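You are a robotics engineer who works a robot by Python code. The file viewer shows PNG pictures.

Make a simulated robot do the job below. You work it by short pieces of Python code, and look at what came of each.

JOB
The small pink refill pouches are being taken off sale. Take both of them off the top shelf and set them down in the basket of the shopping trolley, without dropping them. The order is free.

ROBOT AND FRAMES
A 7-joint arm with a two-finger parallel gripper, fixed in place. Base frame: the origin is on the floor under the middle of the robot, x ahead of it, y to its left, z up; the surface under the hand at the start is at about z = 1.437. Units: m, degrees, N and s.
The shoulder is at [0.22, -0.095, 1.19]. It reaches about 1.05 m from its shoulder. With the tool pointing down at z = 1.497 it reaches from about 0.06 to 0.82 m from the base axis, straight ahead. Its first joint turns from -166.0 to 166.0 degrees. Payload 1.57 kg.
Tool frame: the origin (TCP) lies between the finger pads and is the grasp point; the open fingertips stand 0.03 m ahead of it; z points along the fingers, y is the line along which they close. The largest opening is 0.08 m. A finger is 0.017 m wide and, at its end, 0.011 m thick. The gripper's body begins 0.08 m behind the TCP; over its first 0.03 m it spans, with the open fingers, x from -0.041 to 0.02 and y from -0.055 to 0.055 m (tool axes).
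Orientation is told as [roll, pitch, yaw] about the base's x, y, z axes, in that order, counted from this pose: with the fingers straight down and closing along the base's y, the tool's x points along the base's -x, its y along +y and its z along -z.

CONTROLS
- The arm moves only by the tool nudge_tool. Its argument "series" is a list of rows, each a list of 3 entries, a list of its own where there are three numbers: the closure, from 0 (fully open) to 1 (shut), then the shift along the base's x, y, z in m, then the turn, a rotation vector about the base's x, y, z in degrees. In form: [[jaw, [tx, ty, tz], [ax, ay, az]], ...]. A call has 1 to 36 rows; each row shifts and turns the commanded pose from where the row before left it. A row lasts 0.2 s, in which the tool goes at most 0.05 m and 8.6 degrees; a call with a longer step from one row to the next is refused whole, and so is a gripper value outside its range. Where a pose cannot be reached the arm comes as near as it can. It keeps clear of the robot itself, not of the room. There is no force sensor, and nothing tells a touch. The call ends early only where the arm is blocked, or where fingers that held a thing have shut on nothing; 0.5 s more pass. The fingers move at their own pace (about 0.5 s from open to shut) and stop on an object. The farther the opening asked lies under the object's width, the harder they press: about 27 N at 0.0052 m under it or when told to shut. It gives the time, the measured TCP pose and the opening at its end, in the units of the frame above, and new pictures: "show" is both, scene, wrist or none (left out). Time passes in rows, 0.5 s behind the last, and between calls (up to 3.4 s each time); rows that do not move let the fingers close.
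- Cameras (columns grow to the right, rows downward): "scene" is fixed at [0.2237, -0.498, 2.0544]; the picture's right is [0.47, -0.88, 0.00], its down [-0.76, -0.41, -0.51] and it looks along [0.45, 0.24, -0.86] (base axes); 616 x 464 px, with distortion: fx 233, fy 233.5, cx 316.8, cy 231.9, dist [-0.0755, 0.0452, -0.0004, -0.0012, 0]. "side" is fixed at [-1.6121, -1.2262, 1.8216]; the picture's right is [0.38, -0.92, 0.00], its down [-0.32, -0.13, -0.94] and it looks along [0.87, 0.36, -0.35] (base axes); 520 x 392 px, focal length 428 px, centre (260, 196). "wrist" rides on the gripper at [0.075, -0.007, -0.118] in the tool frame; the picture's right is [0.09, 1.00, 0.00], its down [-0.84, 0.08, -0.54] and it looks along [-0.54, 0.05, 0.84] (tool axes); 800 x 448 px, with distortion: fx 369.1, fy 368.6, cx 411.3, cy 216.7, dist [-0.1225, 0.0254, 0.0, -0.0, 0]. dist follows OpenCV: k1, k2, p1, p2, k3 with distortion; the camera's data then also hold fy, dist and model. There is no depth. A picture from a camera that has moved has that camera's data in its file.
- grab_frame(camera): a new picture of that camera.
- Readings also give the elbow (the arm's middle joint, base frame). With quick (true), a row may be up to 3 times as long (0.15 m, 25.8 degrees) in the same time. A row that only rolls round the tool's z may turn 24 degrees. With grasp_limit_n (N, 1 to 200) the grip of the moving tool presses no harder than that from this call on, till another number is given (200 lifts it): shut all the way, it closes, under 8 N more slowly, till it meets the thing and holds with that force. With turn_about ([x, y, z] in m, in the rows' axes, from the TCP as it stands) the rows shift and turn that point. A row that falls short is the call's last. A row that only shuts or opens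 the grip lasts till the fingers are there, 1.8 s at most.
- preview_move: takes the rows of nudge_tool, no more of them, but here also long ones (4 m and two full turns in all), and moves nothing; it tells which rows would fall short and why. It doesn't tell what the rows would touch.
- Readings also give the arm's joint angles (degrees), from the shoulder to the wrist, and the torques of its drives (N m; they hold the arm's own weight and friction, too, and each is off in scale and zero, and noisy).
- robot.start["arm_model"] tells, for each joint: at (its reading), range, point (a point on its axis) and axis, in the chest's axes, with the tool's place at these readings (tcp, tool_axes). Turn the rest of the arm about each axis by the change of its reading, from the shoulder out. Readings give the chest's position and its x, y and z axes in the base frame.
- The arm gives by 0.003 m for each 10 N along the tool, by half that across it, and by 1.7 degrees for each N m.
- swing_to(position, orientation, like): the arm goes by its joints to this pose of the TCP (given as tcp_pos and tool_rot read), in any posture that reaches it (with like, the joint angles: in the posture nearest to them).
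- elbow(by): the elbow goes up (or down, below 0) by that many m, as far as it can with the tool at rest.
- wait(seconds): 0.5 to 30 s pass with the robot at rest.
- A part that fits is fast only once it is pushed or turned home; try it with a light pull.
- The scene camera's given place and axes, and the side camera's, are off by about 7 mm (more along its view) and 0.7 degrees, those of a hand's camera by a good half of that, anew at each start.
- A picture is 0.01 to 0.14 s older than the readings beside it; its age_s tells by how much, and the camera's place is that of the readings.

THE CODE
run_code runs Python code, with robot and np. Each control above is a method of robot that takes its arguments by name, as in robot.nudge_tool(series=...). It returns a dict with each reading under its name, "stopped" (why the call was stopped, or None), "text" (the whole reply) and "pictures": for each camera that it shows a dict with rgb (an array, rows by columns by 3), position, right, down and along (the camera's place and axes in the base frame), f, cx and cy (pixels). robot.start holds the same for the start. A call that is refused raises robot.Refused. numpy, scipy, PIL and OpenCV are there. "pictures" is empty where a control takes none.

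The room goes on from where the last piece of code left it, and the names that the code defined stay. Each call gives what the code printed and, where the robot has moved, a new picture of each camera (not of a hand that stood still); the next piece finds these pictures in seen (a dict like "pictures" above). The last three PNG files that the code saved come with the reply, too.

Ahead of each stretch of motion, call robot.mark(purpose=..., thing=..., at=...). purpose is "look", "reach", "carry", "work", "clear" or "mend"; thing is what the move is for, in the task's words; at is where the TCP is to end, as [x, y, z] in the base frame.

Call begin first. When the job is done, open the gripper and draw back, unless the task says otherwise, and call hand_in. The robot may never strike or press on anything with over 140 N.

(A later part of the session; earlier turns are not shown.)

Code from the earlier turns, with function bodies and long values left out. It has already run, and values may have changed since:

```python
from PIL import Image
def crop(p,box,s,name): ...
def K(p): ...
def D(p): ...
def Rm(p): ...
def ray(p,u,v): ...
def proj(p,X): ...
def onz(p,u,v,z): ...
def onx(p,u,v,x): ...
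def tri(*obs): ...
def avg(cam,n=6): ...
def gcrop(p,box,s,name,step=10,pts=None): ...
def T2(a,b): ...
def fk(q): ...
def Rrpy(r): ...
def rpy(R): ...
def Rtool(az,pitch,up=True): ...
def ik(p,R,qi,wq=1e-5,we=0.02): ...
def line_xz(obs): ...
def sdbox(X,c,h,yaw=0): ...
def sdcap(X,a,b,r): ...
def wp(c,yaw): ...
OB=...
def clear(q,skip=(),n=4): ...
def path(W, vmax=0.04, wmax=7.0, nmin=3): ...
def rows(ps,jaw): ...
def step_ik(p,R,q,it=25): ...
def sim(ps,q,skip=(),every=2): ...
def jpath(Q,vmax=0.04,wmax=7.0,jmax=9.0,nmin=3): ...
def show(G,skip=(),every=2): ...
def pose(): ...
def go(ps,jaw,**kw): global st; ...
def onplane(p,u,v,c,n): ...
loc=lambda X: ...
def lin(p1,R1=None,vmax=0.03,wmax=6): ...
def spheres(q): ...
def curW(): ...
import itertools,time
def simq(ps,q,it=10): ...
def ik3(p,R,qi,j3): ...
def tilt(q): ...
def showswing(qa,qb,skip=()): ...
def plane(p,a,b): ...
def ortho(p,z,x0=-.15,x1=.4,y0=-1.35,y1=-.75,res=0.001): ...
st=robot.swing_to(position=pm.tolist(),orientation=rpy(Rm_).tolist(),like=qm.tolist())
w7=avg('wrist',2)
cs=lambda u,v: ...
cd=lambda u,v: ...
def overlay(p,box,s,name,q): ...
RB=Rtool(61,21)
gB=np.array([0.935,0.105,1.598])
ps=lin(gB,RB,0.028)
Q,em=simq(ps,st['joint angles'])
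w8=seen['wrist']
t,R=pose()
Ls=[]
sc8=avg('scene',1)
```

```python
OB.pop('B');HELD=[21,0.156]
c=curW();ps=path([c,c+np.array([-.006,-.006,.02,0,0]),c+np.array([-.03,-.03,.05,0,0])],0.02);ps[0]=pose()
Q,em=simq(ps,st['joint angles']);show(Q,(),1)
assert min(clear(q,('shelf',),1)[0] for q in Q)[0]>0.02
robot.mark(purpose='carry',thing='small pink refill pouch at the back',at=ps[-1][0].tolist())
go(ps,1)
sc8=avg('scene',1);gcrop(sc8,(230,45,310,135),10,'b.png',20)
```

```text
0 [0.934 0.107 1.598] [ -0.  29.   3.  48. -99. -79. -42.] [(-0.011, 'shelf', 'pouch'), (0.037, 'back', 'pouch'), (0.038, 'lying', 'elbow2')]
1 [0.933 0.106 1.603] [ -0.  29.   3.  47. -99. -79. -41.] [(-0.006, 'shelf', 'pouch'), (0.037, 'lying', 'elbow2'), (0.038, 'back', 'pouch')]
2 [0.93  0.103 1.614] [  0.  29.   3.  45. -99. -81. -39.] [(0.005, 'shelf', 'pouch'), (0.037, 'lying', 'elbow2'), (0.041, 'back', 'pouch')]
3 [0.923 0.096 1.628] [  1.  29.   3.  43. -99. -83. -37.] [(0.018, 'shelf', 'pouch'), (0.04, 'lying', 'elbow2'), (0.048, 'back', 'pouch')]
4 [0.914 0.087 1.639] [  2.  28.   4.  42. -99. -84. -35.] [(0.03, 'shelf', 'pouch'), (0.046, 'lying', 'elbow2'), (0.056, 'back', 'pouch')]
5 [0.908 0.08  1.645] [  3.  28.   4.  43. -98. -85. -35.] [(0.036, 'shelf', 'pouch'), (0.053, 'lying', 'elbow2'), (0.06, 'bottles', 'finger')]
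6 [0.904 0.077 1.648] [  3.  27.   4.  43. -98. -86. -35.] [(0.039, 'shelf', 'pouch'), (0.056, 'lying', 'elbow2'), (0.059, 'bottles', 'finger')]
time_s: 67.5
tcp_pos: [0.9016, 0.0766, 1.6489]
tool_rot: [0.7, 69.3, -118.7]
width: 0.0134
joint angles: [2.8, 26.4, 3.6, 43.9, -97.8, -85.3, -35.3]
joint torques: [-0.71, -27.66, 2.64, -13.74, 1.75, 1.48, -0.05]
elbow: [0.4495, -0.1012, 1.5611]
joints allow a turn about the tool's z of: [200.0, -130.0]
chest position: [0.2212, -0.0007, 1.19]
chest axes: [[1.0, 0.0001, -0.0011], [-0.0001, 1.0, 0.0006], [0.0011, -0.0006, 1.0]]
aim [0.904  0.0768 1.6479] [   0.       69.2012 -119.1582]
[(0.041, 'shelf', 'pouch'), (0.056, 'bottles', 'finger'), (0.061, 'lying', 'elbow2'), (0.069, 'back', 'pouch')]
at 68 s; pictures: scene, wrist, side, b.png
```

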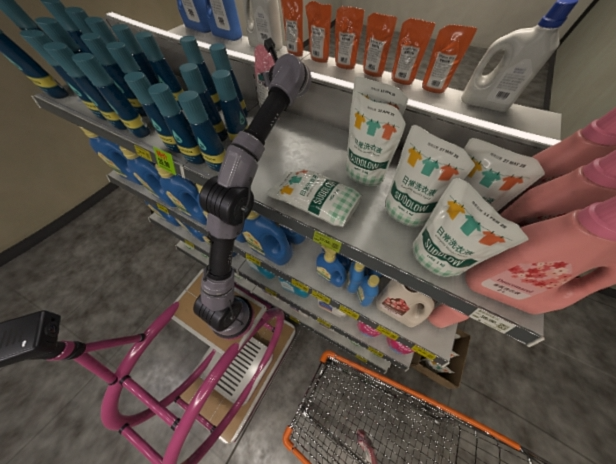

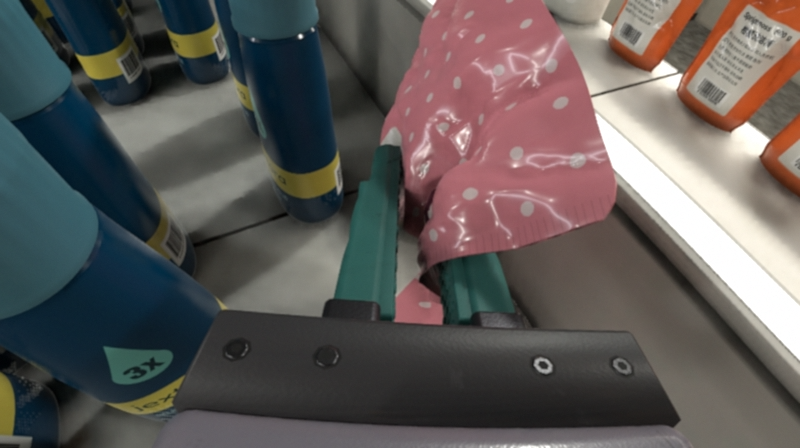

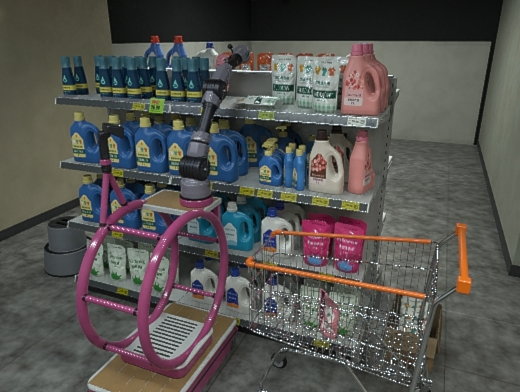

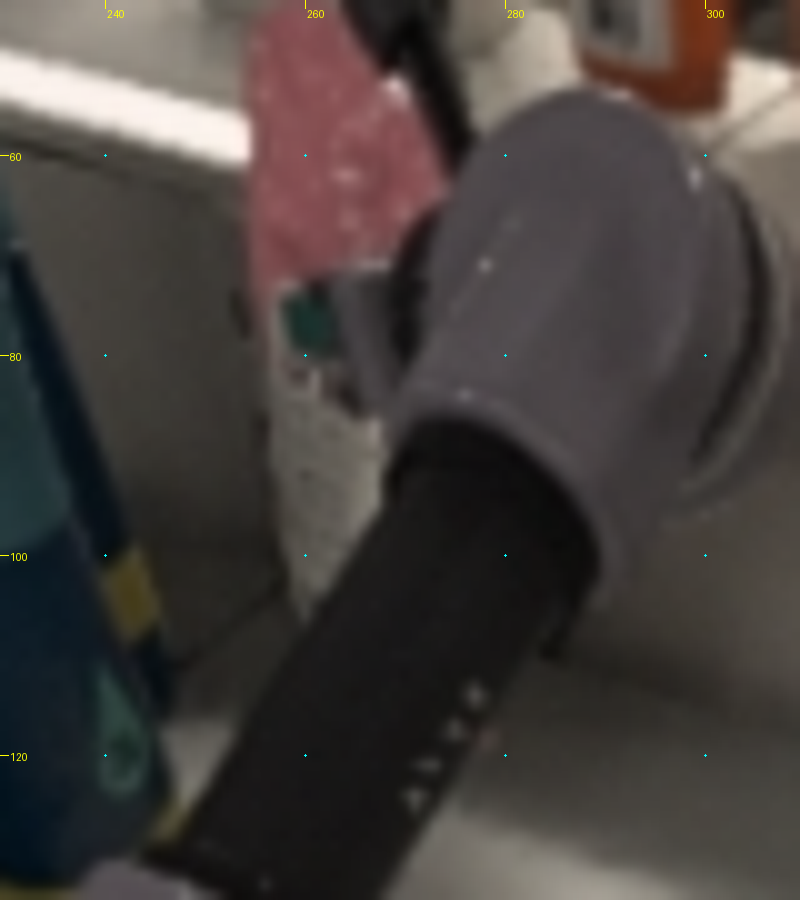

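```python
qn=np.array(st['joint angles'])
for az,x,y in((-70,.215,-.875),(-75,.22,-.88),(-80,.22,-.885),(-75,.22,-.86),(-75,.22,-.90)):
  for j3 in(-15,0,10):
    q,e=ik3(np.array([x,y,.645]),Rtool(az,21),np.array([95,100,0,55,-35,-55,-140.]),j3);print(az,x,y,q.round(0),round(e,3),clear(q,('tfloor',),3))
res=[]
for a1,a2,a3,a4 in itertools.product((15,25,35),(-15,-35,-55),(-50,-70,-85),(-60,-75)):
    W=[curW(),[.82,-.03,1.70,52,21],[.62,-.16,1.73,a1,21],[.37,-.47,1.68,a2,21],[.24,-.72,1.42,a3,21],[.21,-.86,1.08,a4,21],[.22,-.88,.75,-75,21],[.22,-.88,.645,-75,21]]
    ps=path(W,0.044);Q,em=simq(ps,qn)
    if em>.01:continue
    c=min(clear(q,('tfloor',),1)[0] for q in Q[::-2]);res.append((c,(a1,a2,a3,a4),len(ps),Q[-1].round(0).tolist(),float(np.abs(np.diff(Q,axis=0)).max().round(0)),float(Q[:,5].max().round(0))))
for r in sorted(res,reverse=True)[:20]:print(r)
```

```text
-70 0.215 -0.875 [  88.  101.  -15.   61.   -5.  -67. -140.] 0.0 [(0.031, 'A', 'body'), (0.046, 'tfar', 'finger'), (0.048, 'tfront', 'elbow2')]
-70 0.215 -0.875 [  97.  100.    0.   61.  -17.  -61. -152.] 0.0 [(0.031, 'A', 'body'), (0.046, 'tfar', 'finger'), (0.05, 'tfront', 'elbow2')]
-70 0.215 -0.875 [ 103.  100.   10.   61.  -24.  -56. -161.] 0.0 [(0.031, 'A', 'body'), (0.044, 'tfront', 'elbow2'), (0.046, 'tfar', 'finger')]
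-75 0.22 -0.88 [  86.  101.  -15.   61.    2.  -64. -142.] 0.0 [(0.036, 'tfar', 'elbow2'), (0.04, 'A', 'body'), (0.048, 'tfront', 'elbow2')]
-75 0.22 -0.88 [  95.  100.    0.   61.   -8.  -60. -156.] 0.0 [(0.04, 'A', 'body'), (0.043, 'tfar', 'finger'), (0.051, 'tfront', 'elbow2')]
-75 0.22 -0.88 [ 101.  100.   10.   61.  -15.  -56. -165.] 0.0 [(0.04, 'A', 'body'), (0.043, 'tfar', 'finger'), (0.046, 'tfront', 'elbow2')]
-80 0.22 -0.885 [  84.  101.  -15.   61.    8.  -62. -145.] 0.0 [(0.021, 'tfar', 'elbow2'), (0.046, 'A', 'body'), (0.048, 'tfront', 'elbow2')]
-80 0.22 -0.885 [  94.  100.    0.   61.   -0.  -59. -159.] 0.0 [(0.044, 'tfar', 'finger'), (0.046, 'A', 'body'), (0.052, 'tfront', 'elbow2')]
-80 0.22 -0.885 [ 100.  100.   10.   61.   -6.  -57. -168.] 0.0 [(0.044, 'tfar', 'finger'), (0.046, 'A', 'body'), (0.048, 'tfront', 'elbow2')]
-75 0.22 -0.86 [  85.  100.  -15.   66.    4.  -69. -142.] 0.0 [(0.034, 'tfar', 'elbow2'), (0.044, 'tfront', 'elbow2'), (0.047, 'A', 'finger')]
-75 0.22 -0.86 [  95.   98.    0.   66.   -6.  -64. -156.] 0.0 [(0.041, 'tfar', 'finger'), (0.047, 'A', 'finger'), (0.048, 'tfront', 'elbow2')]
-75 0.22 -0.86 [ 102.   99.   10.   66.  -13.  -60. -166.] 0.0 [(0.041, 'tfar', 'finger'), (0.043, 'tfront', 'elbow2'), (0.047, 'A', 'finger')]
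-75 0.22 -0.9 [  87.  102.  -15.   56.   -1.  -60. -142.] 0.0 [(0.027, 'A', 'body'), (0.039, 'tfar', 'elbow2'), (0.05, 'tfront', 'elbow2')]
-75 0.22 -0.9 [  95.  101.    0.   56.  -11.  -56. -155.] 0.0 [(0.027, 'A', 'body'), (0.044, 'tfar', 'finger'), (0.053, 'tfront', 'elbow2')]
-75 0.22 -0.9 [ 101.  102.   10.   56.  -17.  -52. -163.] 0.0 [(0.027, 'A', 'body'), (0.044, 'tfar', 'finger'), (0.049, 'tfront', 'elbow2')]
((0.038, 'tfar', 'elbow2'), (35, -55, -70, -60), 53, [86.0, 101.0, -14.0, 61.0, 1.0, -64.0, -143.0], 14.0, -27.0)
((0.036, 'tfar', 'elbow2'), (35, -35, -85, -60), 50, [86.0, 101.0, -15.0, 61.0, 2.0, -64.0, -142.0], 57.0, -4.0)
((0.035, 'tfar', 'elbow2'), (35, -35, -70, -60), 50, [86.0, 101.0, -16.0, 61.0, 2.0, -65.0, -142.0], 13.0, -29.0)
((0.033, 'tfar', 'elbow2'), (35, -15, -85, -60), 51, [85.0, 101.0, -16.0, 61.0, 3.0, -65.0, -141.0], 55.0, -5.0)
((0.029, 'tfar', 'elbow2'), (35, -15, -70, -60), 49, [84.0, 101.0, -18.0, 61.0, 4.0, -65.0, -140.0], 13.0, -30.0)
((0.027, 'tfar', 'elbow2'), (35, -55, -70, -75), 53, [84.0, 101.0, -19.0, 61.0, 4.0, -65.0, -139.0], 13.0, -29.0)
((0.025, 'tfar', 'elbow2'), (35, -35, -85, -75), 50, [83.0, 102.0, -19.0, 61.0, 5.0, -65.0, -138.0], 57.0, -4.0)
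((0.025, 'tfar', 'elbow2'), (35, -55, -50, -60), 53, [84.0, 102.0, -19.0, 61.0, 5.0, -65.0, -139.0], 9.0, -50.0)
((0.024, 'tfar', 'elbow2'), (35, -35, -70, -75), 50, [83.0, 102.0, -20.0, 61.0, 5.0, -65.0, -138.0], 13.0, -30.0)
((0.023, 'tfar', 'elbow2'), (25, -55, -70, -60), 51, [83.0, 102.0, -20.0, 61.0, 5.0, -65.0, -138.0], 16.0, -26.0)
((0.022, 'tfar', 'elbow2'), (35, -15, -85, -75), 51, [83.0, 102.0, -20.0, 61.0, 6.0, -65.0, -138.0], 55.0, -5.0)
((0.022, 'tfar', 'elbow2'), (25, -35, -70, -60), 49, [83.0, 102.0, -21.0, 61.0, 6.0, -66.0, -137.0], 15.0, -28.0)
((0.019, 'tfar', 'elbow2'), (35, -35, -50, -60), 50, [82.0, 102.0, -22.0, 61.0, 6.0, -66.0, -137.0], 7.0, -63.0)
((0.018, 'tfar', 'elbow2'), (35, -15, -70, -75), 49, [82.0, 102.0, -22.0, 61.0, 7.0, -66.0, -136.0], 13.0, -31.0)
((0.018, 'tfar', 'elbow2'), (35, -55, -85, -60), 53, [82.0, 102.0, -22.0, 61.0, 7.0, -66.0, -136.0], 72.0, -5.0)
((0.018, 'tfar', 'elbow2'), (25, -15, -70, -60), 49, [82.0, 102.0, -22.0, 61.0, 7.0, -66.0, -136.0], 14.0, -30.0)
((0.016, 'tfar', 'elbow2'), (35, -55, -50, -75), 53, [82.0, 102.0, -23.0, 61.0, 7.0, -66.0, -136.0], 9.0, -50.0)
((0.016, 'tfar', 'elbow2'), (25, -15, -85, -60), 51, [81.0, 102.0, -23.0, 61.0, 7.0, -66.0, -135.0], 62.0, -4.0)
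((0.013, 'tfar', 'elbow2'), (25, -55, -70, -75), 51, [81.0, 103.0, -24.0, 61.0, 8.0, -66.0, -134.0], 15.0, -27.0)
((0.011, 'tfar', 'elbow2'), (35, -15, -50, -60), 49, [80.0, 103.0, -25.0, 61.0, 9.0, -66.0, -134.0], 7.0, -66.0)
at 68 s; pictures: none, as the robot has not moved
```

```python
W=[curW(),[.825,-.03,1.70,52,21],[.62,-.16,1.73,25,21],[.33,-.52,1.66,-55,21]]
ps2=path(W,0.04);ps2[0]=pose();Q2,em=simq(ps2,qn);print(len(ps2),em);show(Q2)
Rb=Rtool(-72,21);pb=np.array([0.205,-0.865,1.10])
qb,e=ik3(pb,Rb,np.array([95,45,0,100,-30,-30,-130.]),3);print(qb,e)
showswing(Q2[-1],qb)
ps3=path([np.r_[pb,-72,21],[.215,-.865,.645,-75,21]]);Q3,em=simq(ps3,qb);show(Q3)
```

```text
25 0.000249478760736814
0 [0.902 0.077 1.649] [  3.  26.   4.  44. -98. -85. -35.] [(0.04, 'shelf', 'pouch'), (0.057, 'bottles', 'finger'), (0.061, 'lying', 'elbow2')]
2 [0.884 0.045 1.666] [  6.  24.   3.  46. -97. -87. -34.] [(0.057, 'bottles', 'finger'), (0.057, 'shelf', 'pouch'), (0.079, 'lying', 'elbow2')]
4 [ 0.84  -0.014  1.694] [ 11.  16.   2.  52. -94. -90. -33.] [(0.071, 'bottles', 'finger'), (0.082, 'w1', 'wrist'), (0.085, 'shelf', 'pouch')]
6 [ 0.781 -0.064  1.711] [ 16.   7.  -1.  63. -94. -89. -34.] [(0.076, 'lying', 'pouch'), (0.098, 'bottles', 'pouch'), (0.102, 'shelf', 'pouch')]
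8 [ 0.713 -0.102  1.723] [ 19.  -4.  -4.  72. -96. -87. -33.] [(0.069, 'lying', 'pouch'), (0.114, 'shelf', 'pouch'), (0.132, 'bottles', 'pouch')]
10 [ 0.645 -0.141  1.729] [  22.  -13.   -6.   80. -100.  -85.  -31.] [(0.062, 'lying', 'pouch'), (0.12, 'shelf', 'pouch'), (0.155, 'w1', 'finger')]
12 [ 0.584 -0.192  1.729] [  27.  -19.  -10.   85. -104.  -84.  -29.] [(0.048, 'lying', 'pouch'), (0.12, 'shelf', 'pouch'), (0.149, 'w1', 'pouch')]
14 [ 0.527 -0.247  1.725] [  33.  -24.  -13.   88. -109.  -82.  -27.] [(0.044, 'lying', 'pouch'), (0.116, 'shelf', 'pouch'), (0.165, 'w1', 'pouch')]
16 [ 0.474 -0.305  1.717] [  39.  -27.  -16.   90. -114.  -79.  -26.] [(0.045, 'lying', 'pouch'), (0.109, 'shelf', 'pouch'), (0.161, 'goods', 'pouch')]
18 [ 0.426 -0.367  1.705] [  47.  -27.  -18.   92. -119.  -74.  -27.] [(0.074, 'lying', 'pouch'), (0.111, 'shelf', 'pouch'), (0.158, 'goods', 'pouch')]
20 [ 0.383 -0.428  1.689] [  54.  -26.  -18.   94. -125.  -66.  -27.] [(0.127, 'shelf', 'pouch'), (0.134, 'lying', 'pouch'), (0.165, 'goods', 'pouch')]
22 [ 0.346 -0.489  1.67 ] [  62.  -23.  -17.   96. -131.  -56.  -27.] [(0.153, 'shelf', 'pouch'), (0.181, 'goods', 'pouch'), (0.191, 'wf', 'pouch')]
24 [ 0.33 -0.52  1.66] [  66.  -21.  -15.   97. -135.  -51.  -26.] [(0.168, 'shelf', 'pouch'), (0.191, 'goods', 'pouch'), (0.197, 'wf', 'pouch')]
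[ 100.1118   43.4023    3.      102.7953  -27.092   -45.3404 -148.0702] 4.333490319035195e-12
[ 0.33 -0.52  1.66] 0 [0.] [(0.168, 'shelf', 'pouch'), (0.191, 'goods', 'pouch')]
[ 0.361 -0.564  1.623] 1 [0.045] [(0.124, 'shelf', 'pouch'), (0.142, 'goods', 'pouch')]
[ 0.383 -0.609  1.582] 2 [0.081] [(0.094, 'shelf', 'pouch'), (0.101, 'goods', 'pouch')]
[ 0.394 -0.655  1.538] 1 [0.108] [(0.076, 'goods', 'pouch'), (0.08, 'shelf', 'pouch')]
[ 0.394 -0.7    1.491] 1 [0.125] [(0.072, 'goods', 'pouch'), (0.077, 'shelf', 'pouch')]
[ 0.383 -0.744  1.439] 3 [0.132] [(0.079, 'goods', 'pouch'), (0.088, 'shelf', 'pouch')]
[ 0.363 -0.784  1.382] 4 [0.129] [(0.1, 'goods', 'pouch'), (0.108, 'shelves', 'pouch')]
[ 0.333 -0.818  1.32 ] 5 [0.115] [(0.103, 'shelves', 'pouch'), (0.132, 'goods', 'pouch')]
[ 0.296 -0.845  1.252] 5 [0.089] [(0.141, 'shelves', 'pouch'), (0.176, 'goods', 'pouch')]
[ 0.252 -0.861  1.179] 3 [0.051] [(0.122, 'tfar', 'pouch'), (0.193, 'shelves', 'pouch')]
[ 0.205 -0.865  1.1  ] 0 [0.] [(0.088, 'tfar', 'pouch'), (0.241, 'shelves', 'finger')]
0 [ 0.205 -0.865  1.1  ] [ 100.   43.    3.  103.  -27.  -45. -148.] [(0.088, 'tfar', 'pouch'), (0.241, 'shelves', 'finger'), (0.242, 'tnear', 'pouch')]
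2 [ 0.206 -0.865  1.062] [ 100.   47.    3.  103.  -23.  -49. -151.] [(0.073, 'tfar', 'pouch'), (0.21, 'A', 'pouch'), (0.236, 'tnear', 'pouch')]
4 [ 0.207 -0.865  0.986] [  99.   56.    2.  101.  -17.  -55. -154.] [(0.068, 'tfar', 'pouch'), (0.144, 'A', 'pouch'), (0.182, 'tfront', 'wrist')]
6 [ 0.209 -0.865  0.91 ] [  99.   64.    3.   97.  -13.  -60. -156.] [(0.052, 'tfar', 'finger'), (0.09, 'A', 'pouch'), (0.128, 'tfront', 'wrist')]
8 [ 0.211 -0.865  0.835] [  99.   74.    3.   91.  -10.  -63. -158.] [(0.05, 'tfar', 'finger'), (0.069, 'A', 'pouch'), (0.095, 'tfront', 'wrist')]
10 [ 0.212 -0.865  0.759] [  99.   83.    3.   82.   -9.  -64. -159.] [(0.049, 'tfar', 'finger'), (0.067, 'A', 'finger'), (0.087, 'tfront', 'wrist')]
12 [ 0.214 -0.865  0.683] [  98.   93.    3.   72.   -9.  -63. -159.] [(0.037, 'tfloor', 'pouch'), (0.04, 'A', 'finger'), (0.047, 'tfar', 'finger')]
14 [ 0.215 -0.865  0.645] [  98.   99.    3.   65.   -9.  -62. -158.] [(-0.001, 'tfloor', 'pouch'), (0.041, 'A', 'finger'), (0.046, 'tfar', 'finger')]
at 68 s; pictures: none, as the robot has not moved
```

```python
W=[curW(),[.825,-.03,1.70,52,21],[.61,-.16,1.735,25,21],[.285,-.54,1.66,-60,21]]
ps2=path(W,0.04);ps2[0]=pose();Q2,em=simq(ps2,qn);print(len(ps2),em,min(clear(q,n=1)[0] for q in Q2),Q2[-1])
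c1=min(clear(Q2[-1]+(qb-Q2[-1])*s,n=1)[0] for s in np.linspace(0,1,15));print(c1)
assert em<.003 and c1[0]>.07 and min(clear(q,n=1)[0] for q in Q2)[0]>.035
robot.mark(purpose='carry',thing='small pink refill pouch at the back',at=[0.215,-0.865,0.646])
go(ps2,1)
assert st['stopped'] is None and np.abs(np.array(st['joint angles'])-Q2[-1]).max()<6 and st['width']>0.008
st=robot.swing_to(position=pb.tolist(),orientation=rpy(Rb).tolist(),like=qb.tolist());print(st['text'])
sd9=avg('side',1);gcrop(sd9,(280,160,370,260),10,'b.png',10,[pose()[0],pose()[0]+np.array([.005,-.015,-.156])])
```

```text
26 0.00025138697556359197 (0.04, 'shelf', 'pouch') [  68.0293  -20.2647  -18.3658   95.6346 -135.3469  -50.6678  -26.3119]
(0.088, 'tfar', 'pouch')
time_s: 73.9
tcp_pos: [0.2887, -0.5401, 1.6592]
tool_rot: [-0.1, 68.9, 120.4]
width: 0.0136
joint angles: [68.1, -20.2, -18.4, 95.5, -134.7, -51.2, -26.7]
joint torques: [0.13, -5.36, 2.43, -14.57, 0.89, 1.64, -0.13]
elbow: [0.1646, 0.0052, 1.609]
joints allow a turn about the tool's z of: [210.0, -160.0]
chest position: [0.2207, -0.001, 1.1901]
chest axes: [[1.0, 0.0, -0.0006], [0.0, 1.0, 0.0009], [0.0006, -0.0009, 1.0]]
aim [ 0.285 -0.54   1.66 ] [  0.  69. 120.]
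[(0.213, 'shelf', 'pouch'), (0.231, 'goods', 'pouch'), (0.233, 'wf', 'pouch'), (0.247, 'shelves', 'upper')]
time_s: 78.3
tcp_pos: [0.2049, -0.8652, 1.101]
tool_rot: [0.0, 68.8, 108.2]
width: 0.0131
joint angles: [97.4, 42.9, -0.9, 103.3, -27.6, -47.0, -144.7]
joint torques: [-0.63, -34.38, 1.67, -11.31, 0.47, -1.43, -0.03]
elbow: [0.1777, -0.417, 1.4818]
chest position: [0.2201, -0.0029, 1.1901]
chest axes: [[1.0, 0.0, -0.0006], [0.0, 1.0, 0.0021], [0.0006, -0.0021, 1.0]]
at 78 s; pictures: scene, wrist, side, b.png
```

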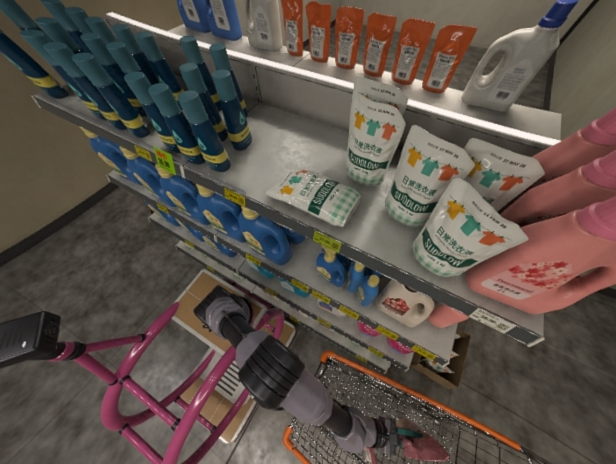

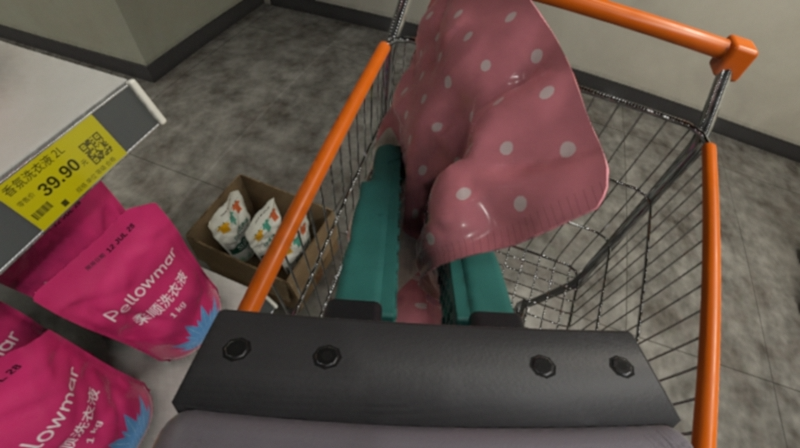

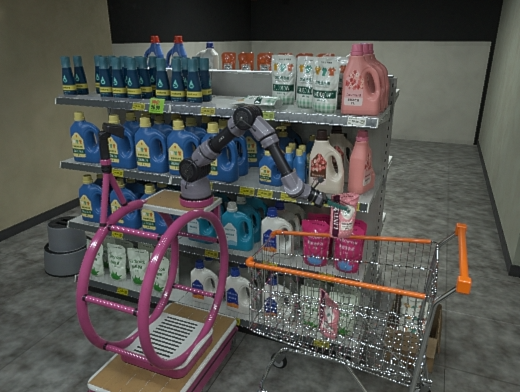

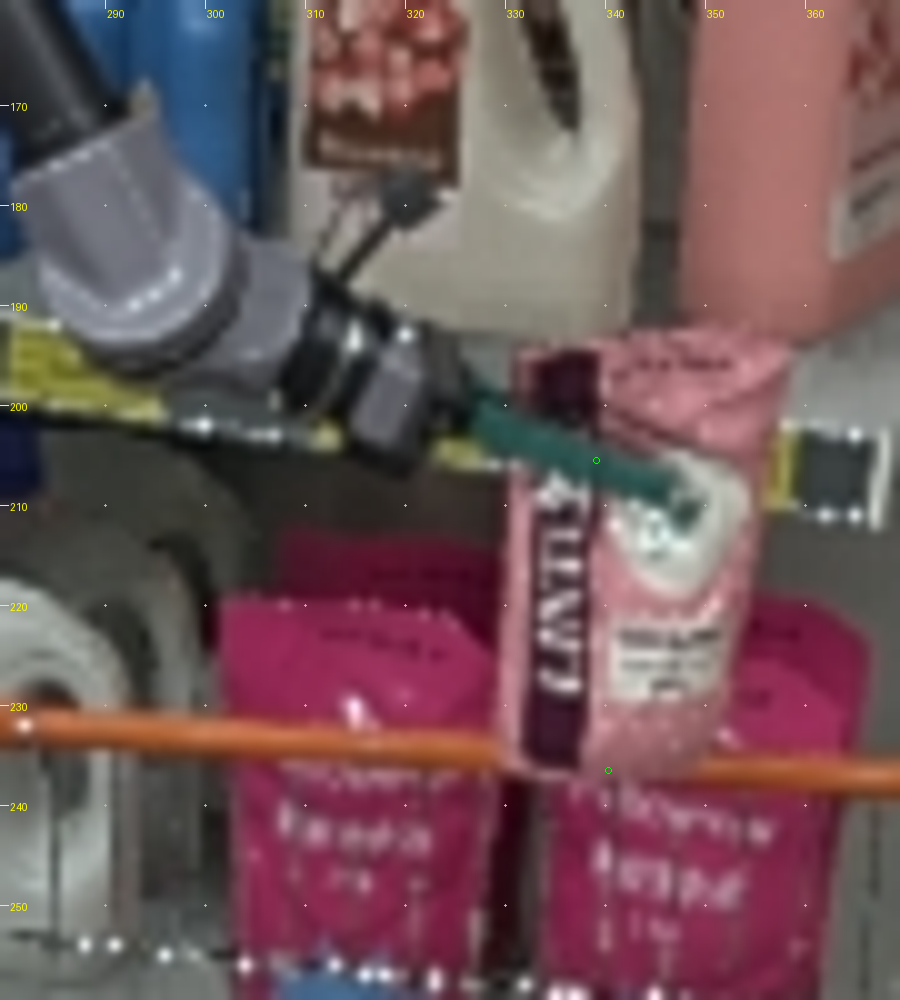

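```python
Rf=Rtool(-75,21);ps=lin(np.array([.215,-.865,.672]),Rf,0.04)
ps+= [(np.array([.215,-.865,z]),Rf) for z in(.663,.656,.651,.647)]
Q3,em=simq(ps,st['joint angles']);c=min(clear(q,('tfloor',),1)[0] for q in Q3);print(c,em,Q3[-1]);assert c[0]>.03 and em<.003
go(ps,1)
sd9=avg('side',2);gcrop(sd9,(270,230,380,370),8,'b.png',10,[pose()[0],pose()[0]+np.array([.005,-.015,-.156])])
gcrop(avg('scene',2),(280,340,470,464),7,'a.png',20)
```

```text
(0.041, 'A', 'finger') 7.716896872426732e-05 [  95.9145   98.4105    0.0275   65.3659   -7.2071  -63.2325 -155.8427]
time_s: 82.2
tcp_pos: [0.2153, -0.8651, 0.6477]
tool_rot: [0.0, 69.5, 104.4]
width: 0.0127
joint angles: [94.2, 98.1, -2.7, 66.3, -4.3, -65.5, -153.3]
joint torques: [-0.28, -36.72, 1.35, -6.81, 0.27, -1.4, -0.06]
elbow: [0.1881, -0.5189, 1.0904]
joints allow a turn about the tool's z of: [360.0, -70.0]
chest position: [0.2201, -0.003, 1.1901]
chest axes: [[1.0, 0.0, -0.0006], [0.0, 1.0, 0.0023], [0.0006, -0.0023, 1.0]]
aim [ 0.215 -0.865  0.647] [  0.  69. 105.]
[(0.004, 'tfloor', 'pouch'), (0.04, 'A', 'finger'), (0.048, 'tfar', 'finger'), (0.051, 'tfront', 'elbow2')]
at 82 s; pictures: scene, wrist, side, b.png, a.png
```

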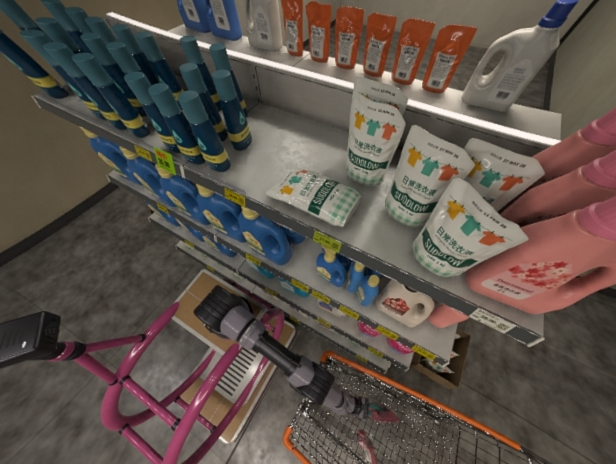

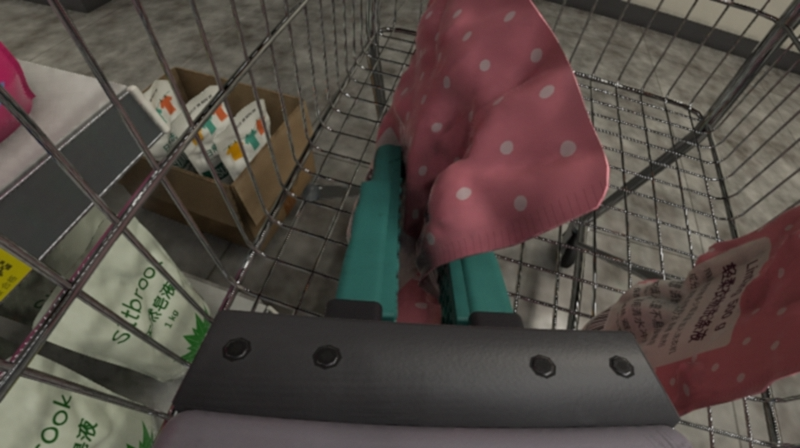

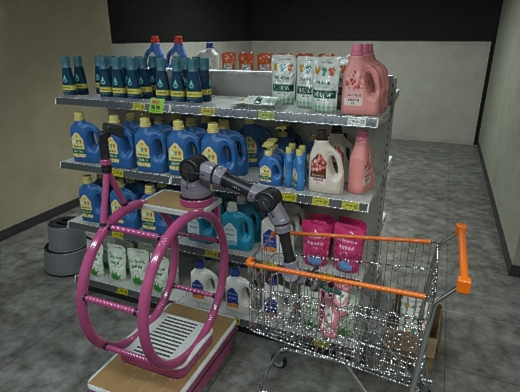

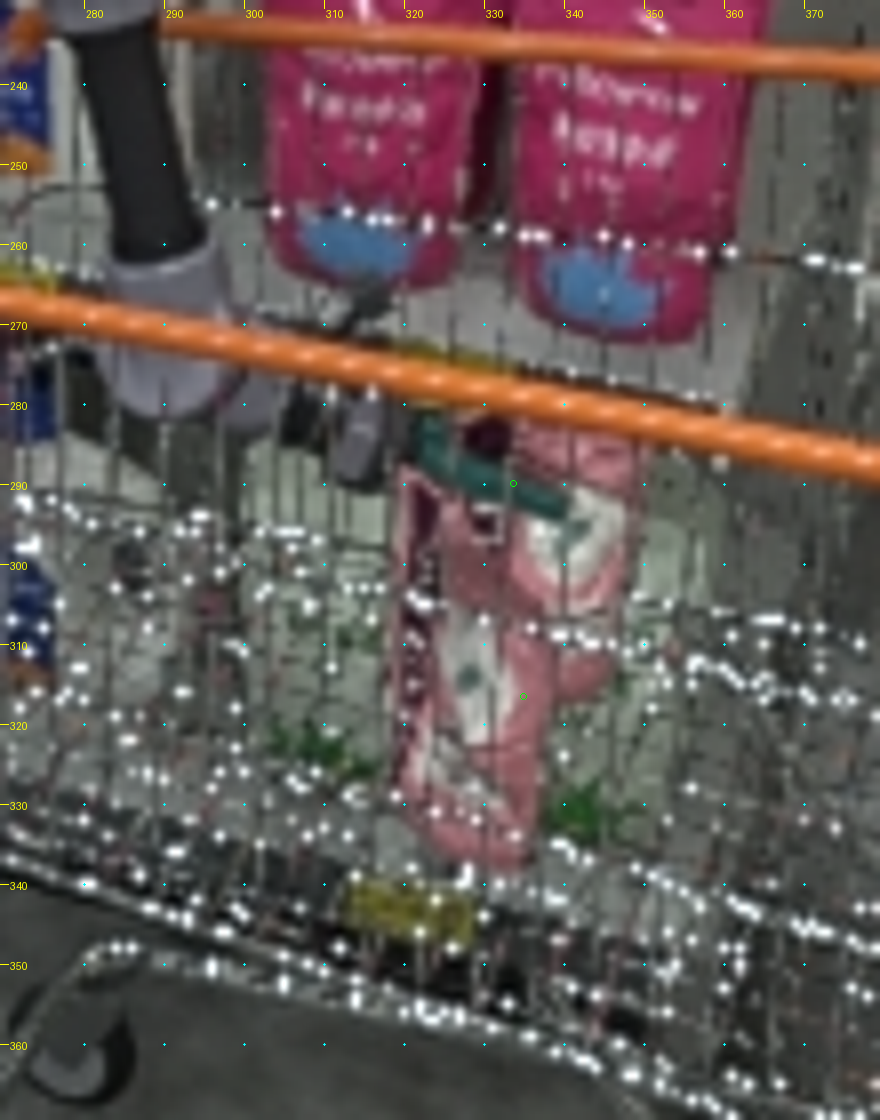

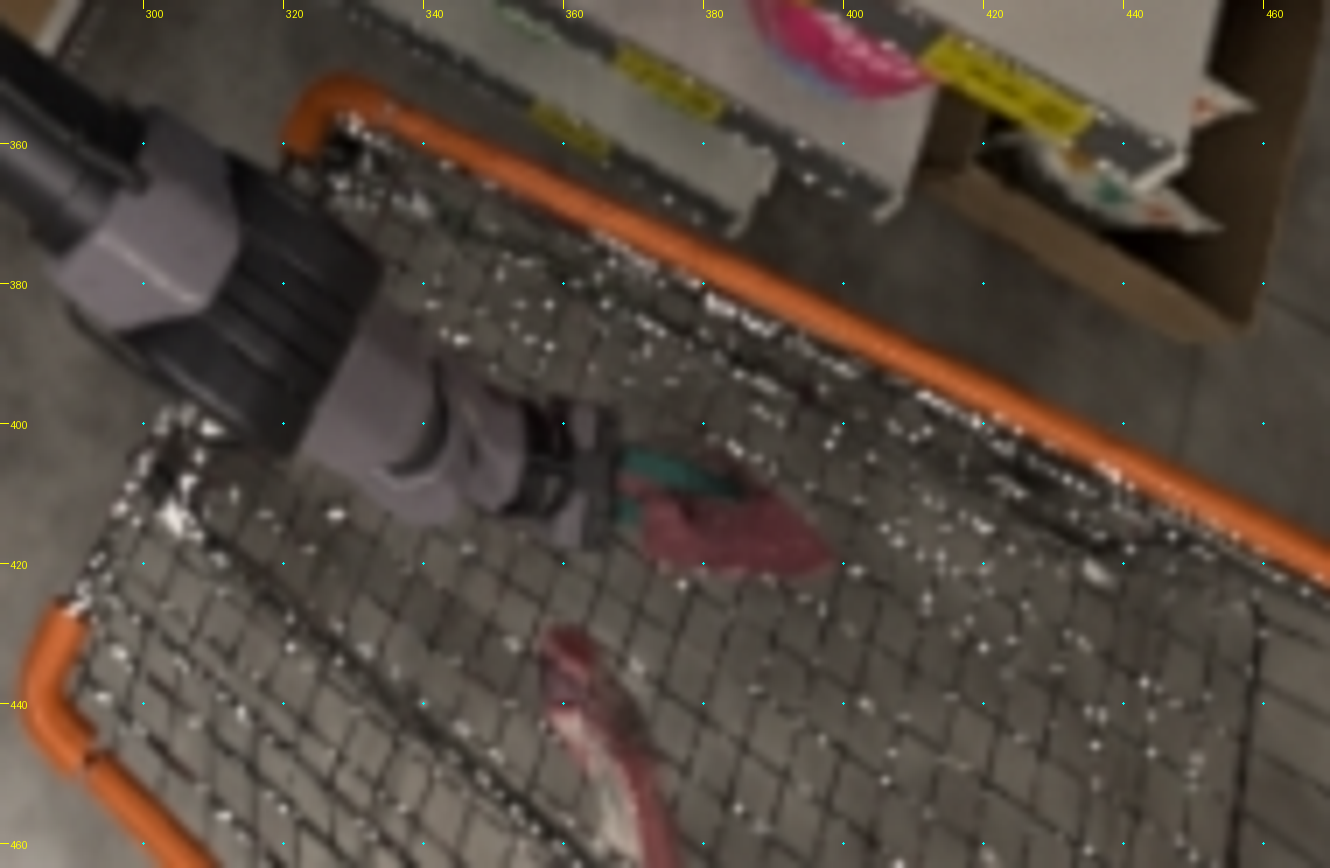

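```python
p,R=pose();go([(p+np.array([0,0,-d]),R) for d in(0,.003,.006)],1)
```

```text
time_s: 82.9
tcp_pos: [0.2143, -0.8652, 0.6432]
tool_rot: [0.1, 69.7, 104.6]
width: 0.0126
joint angles: [94.1, 98.9, -2.8, 65.3, -4.2, -65.5, -153.2]
joint torques: [-0.84, -29.83, 0.54, -4.53, -0.06, 0.04, -0.07]
elbow: [0.1872, -0.5153, 1.0823]
joints allow a turn about the tool's z of: [360.0, -60.0]
chest position: [0.22, -0.0025, 1.1901]
chest axes: [[1.0, 0.0, -0.0005], [0.0, 1.0, 0.0019], [0.0005, -0.0019, 1.0]]
aim [ 0.2153 -0.8651  0.6417] [ -0.   69.5 104.4]
[(-0.001, 'tfloor', 'pouch'), (0.04, 'A', 'finger'), (0.047, 'tfar', 'finger'), (0.047, 'tfront', 'elbow2')]
at 83 s; pictures: scene, wrist, side
```

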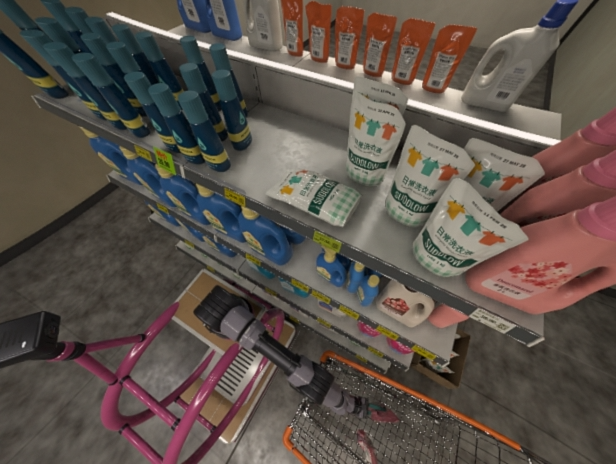

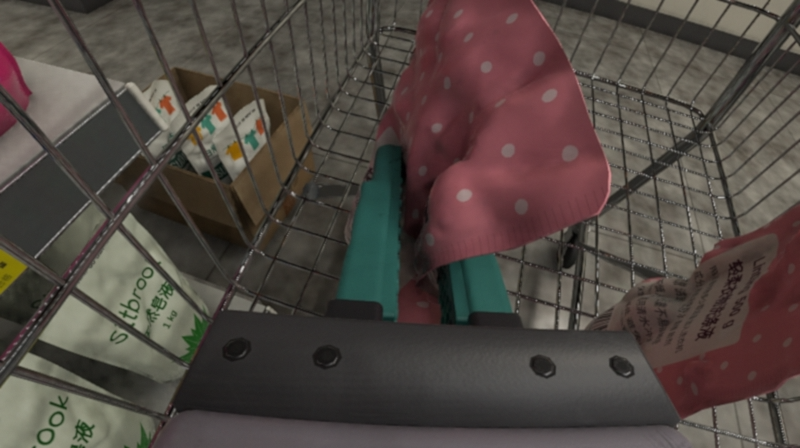

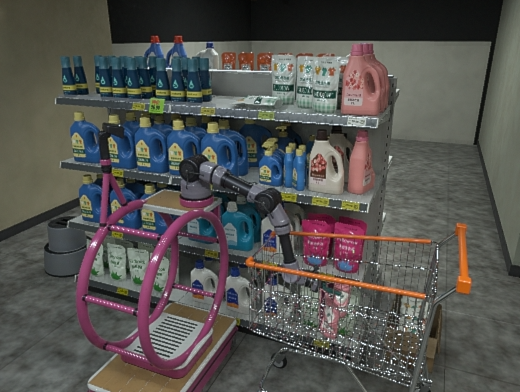

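```python
HELD=None
robot.mark(purpose='clear',thing='small pink refill pouch in the basket',at=[0.18,-0.83,1.05])
go([pose()]*5,[.7,.5,.25,0])
c=curW()
W=[c,[c[0]-.015,c[1]+.035,c[2]+.035,-75,24],[.19,-.812,.76,-76,32],[.175,-.81,1.05,-78,40]]
ps=path(W,0.04);ps[0]=pose();Q,em=simq(ps,st['joint angles']);show(Q,(),1)
```

```text
time_s: 84.6
tcp_pos: [0.2164, -0.8641, 0.6397]
tool_rot: [0.2, 69.1, 104.9]
width: 0.0796
joint angles: [93.8, 99.1, -3.1, 65.0, -4.3, -64.8, -153.2]
joint torques: [0.05, -33.91, 0.47, -5.99, 0.24, -0.85, -0.1]
elbow: [0.1905, -0.5225, 1.079]
joints allow a turn about the tool's z of: [360.0, -60.0]
chest position: [0.2201, -0.0028, 1.1901]
chest axes: [[1.0, 0.0, -0.0006], [0.0, 1.0, 0.0021], [0.0006, -0.0021, 1.0]]
aim [ 0.2143 -0.8652  0.6432] [  0.1  69.7 104.6]
[(0.041, 'A', 'finger'), (0.046, 'tfar', 'finger'), (0.046, 'tfront', 'elbow2'), (0.136, 'tfloor', 'finger')]
0 [ 0.216 -0.864  0.64 ] [  94.  100.   -3.   64.   -4.  -64. -153.] [(0.043, 'A', 'finger'), (0.045, 'tfar', 'finger'), (0.045, 'tfront', 'elbow2')]
1 [ 0.212 -0.854  0.647] [  94.   98.   -3.   68.   -4.  -66. -153.] [(0.042, 'A', 'finger'), (0.048, 'tfar', 'finger'), (0.05, 'tfront', 'elbow2')]
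2 [ 0.205 -0.836  0.664] [  95.   94.   -3.   75.   -4.  -68. -154.] [(0.038, 'A', 'finger'), (0.053, 'tfront', 'fore'), (0.054, 'tfar', 'finger')]
3 [ 0.197 -0.821  0.699] [  95.   87.   -4.   84.   -5.  -67. -153.] [(0.035, 'A', 'finger'), (0.052, 'tfront', 'wrist'), (0.061, 'tfar', 'finger')]
4 [ 0.192 -0.814  0.737] [  93.   80.   -6.   91.   -7.  -62. -153.] [(0.036, 'A', 'finger'), (0.051, 'tfront', 'wrist'), (0.065, 'tfar', 'finger')]
5 [ 0.189 -0.812  0.776] [  93.   75.   -7.   95.   -9.  -59. -152.] [(0.054, 'A', 'finger'), (0.055, 'tfront', 'wrist'), (0.069, 'tfar', 'finger')]
6 [ 0.186 -0.811  0.815] [  92.   69.   -8.   99.  -12.  -55. -151.] [(0.072, 'tfar', 'finger'), (0.072, 'tfront', 'wrist'), (0.086, 'A', 'finger')]
7 [ 0.183 -0.811  0.854] [  92.   64.   -8.  102.  -16.  -51. -150.] [(0.075, 'tfar', 'finger'), (0.1, 'tfront', 'wrist'), (0.121, 'A', 'finger')]
8 [ 0.18  -0.81   0.893] [  91.   59.   -9.  104.  -20.  -46. -148.] [(0.078, 'tfar', 'finger'), (0.134, 'tfront', 'wrist'), (0.153, 'tnear', 'body')]
9 [ 0.178 -0.81   0.932] [  92.   54.   -9.  106.  -24.  -42. -146.] [(0.08, 'tfar', 'finger'), (0.164, 'tnear', 'body'), (0.17, 'tfront', 'wrist')]
10 [ 0.176 -0.81   0.972] [  92.   49.   -8.  107.  -29.  -37. -144.] [(0.093, 'tfar', 'finger'), (0.183, 'tnear', 'body'), (0.207, 'tfront', 'wrist')]
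11 [ 0.175 -0.81   1.011] [  93.   44.   -7.  107.  -35.  -32. -141.] [(0.116, 'tfar', 'finger'), (0.205, 'tnear', 'finger'), (0.243, 'tfront', 'wrist')]
12 [ 0.175 -0.81   1.037] [  94.   41.   -6.  107.  -39.  -29. -139.] [(0.136, 'tfar', 'finger'), (0.217, 'tnear', 'finger'), (0.247, 'shelves', 'upper')]
13 [ 0.175 -0.81   1.05 ] [  95.   40.   -5.  107.  -42.  -27. -138.] [(0.146, 'tfar', 'finger'), (0.223, 'tnear', 'finger'), (0.247, 'shelves', 'upper')]
at 85 s; pictures: scene, wrist, side
```

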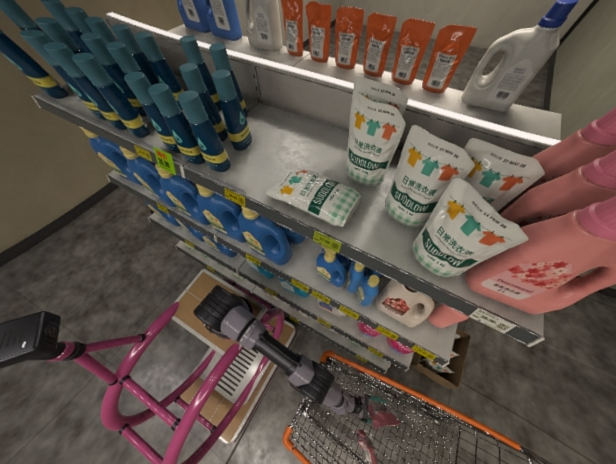

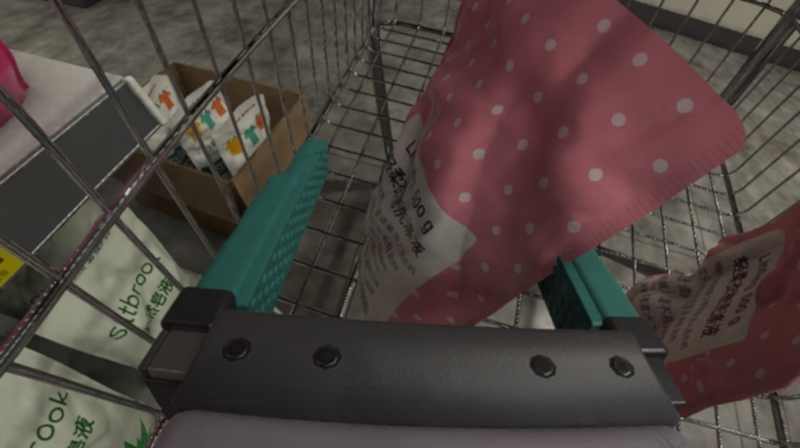

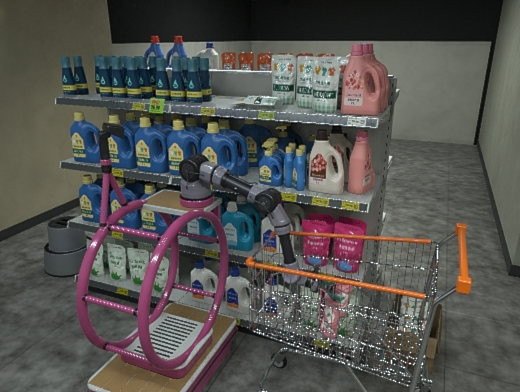

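```python
w10=seen['wrist'];p,R=pose()
ps=lin(p+np.array([-.019,.022,.006]),None,0.012);Q,em=simq(ps,st['joint angles']);print(clear(Q[-1]))
go(ps,0)
w11=avg('wrist',1);sc11=avg('scene',3)
gcrop(sc11,(335,380,425,464),12,'a.png',20)
Image.fromarray(np.vstack([w10['rgb'][100:340,340:800],w11['rgb'][100:340,340:800]])).resize((1380,1440),Image.BICUBIC).save('b.png')
```

```text
[(0.03, 'A', 'finger'), (0.045, 'tfront', 'elbow2'), (0.062, 'tfar', 'finger'), (0.127, 'tnear', 'wrist')]
time_s: 87.8
tcp_pos: [0.1961, -0.8423, 0.646]
tool_rot: [0.2, 69.1, 104.8]
width: 0.0796
joint angles: [95.7, 97.2, -3.3, 70.6, -4.1, -69.4, -152.7]
joint torques: [-0.93, -32.7, 0.71, -5.8, 0.09, -0.71, -0.04]
elbow: [0.1749, -0.5207, 1.094]
joints allow a turn about the tool's z of: [360.0, -70.0]
chest position: [0.2201, -0.0028, 1.1901]
chest axes: [[1.0, 0.0, -0.0005], [0.0, 1.0, 0.0021], [0.0005, -0.0021, 1.0]]
aim [ 0.1974 -0.8421  0.6457] [  0.2  69.1 104.9]
[(0.029, 'A', 'finger'), (0.046, 'tfront', 'elbow2'), (0.064, 'tfar', 'finger'), (0.125, 'tnear', 'wrist')]
at 88 s; pictures: scene, wrist, side, a.png, b.png
```

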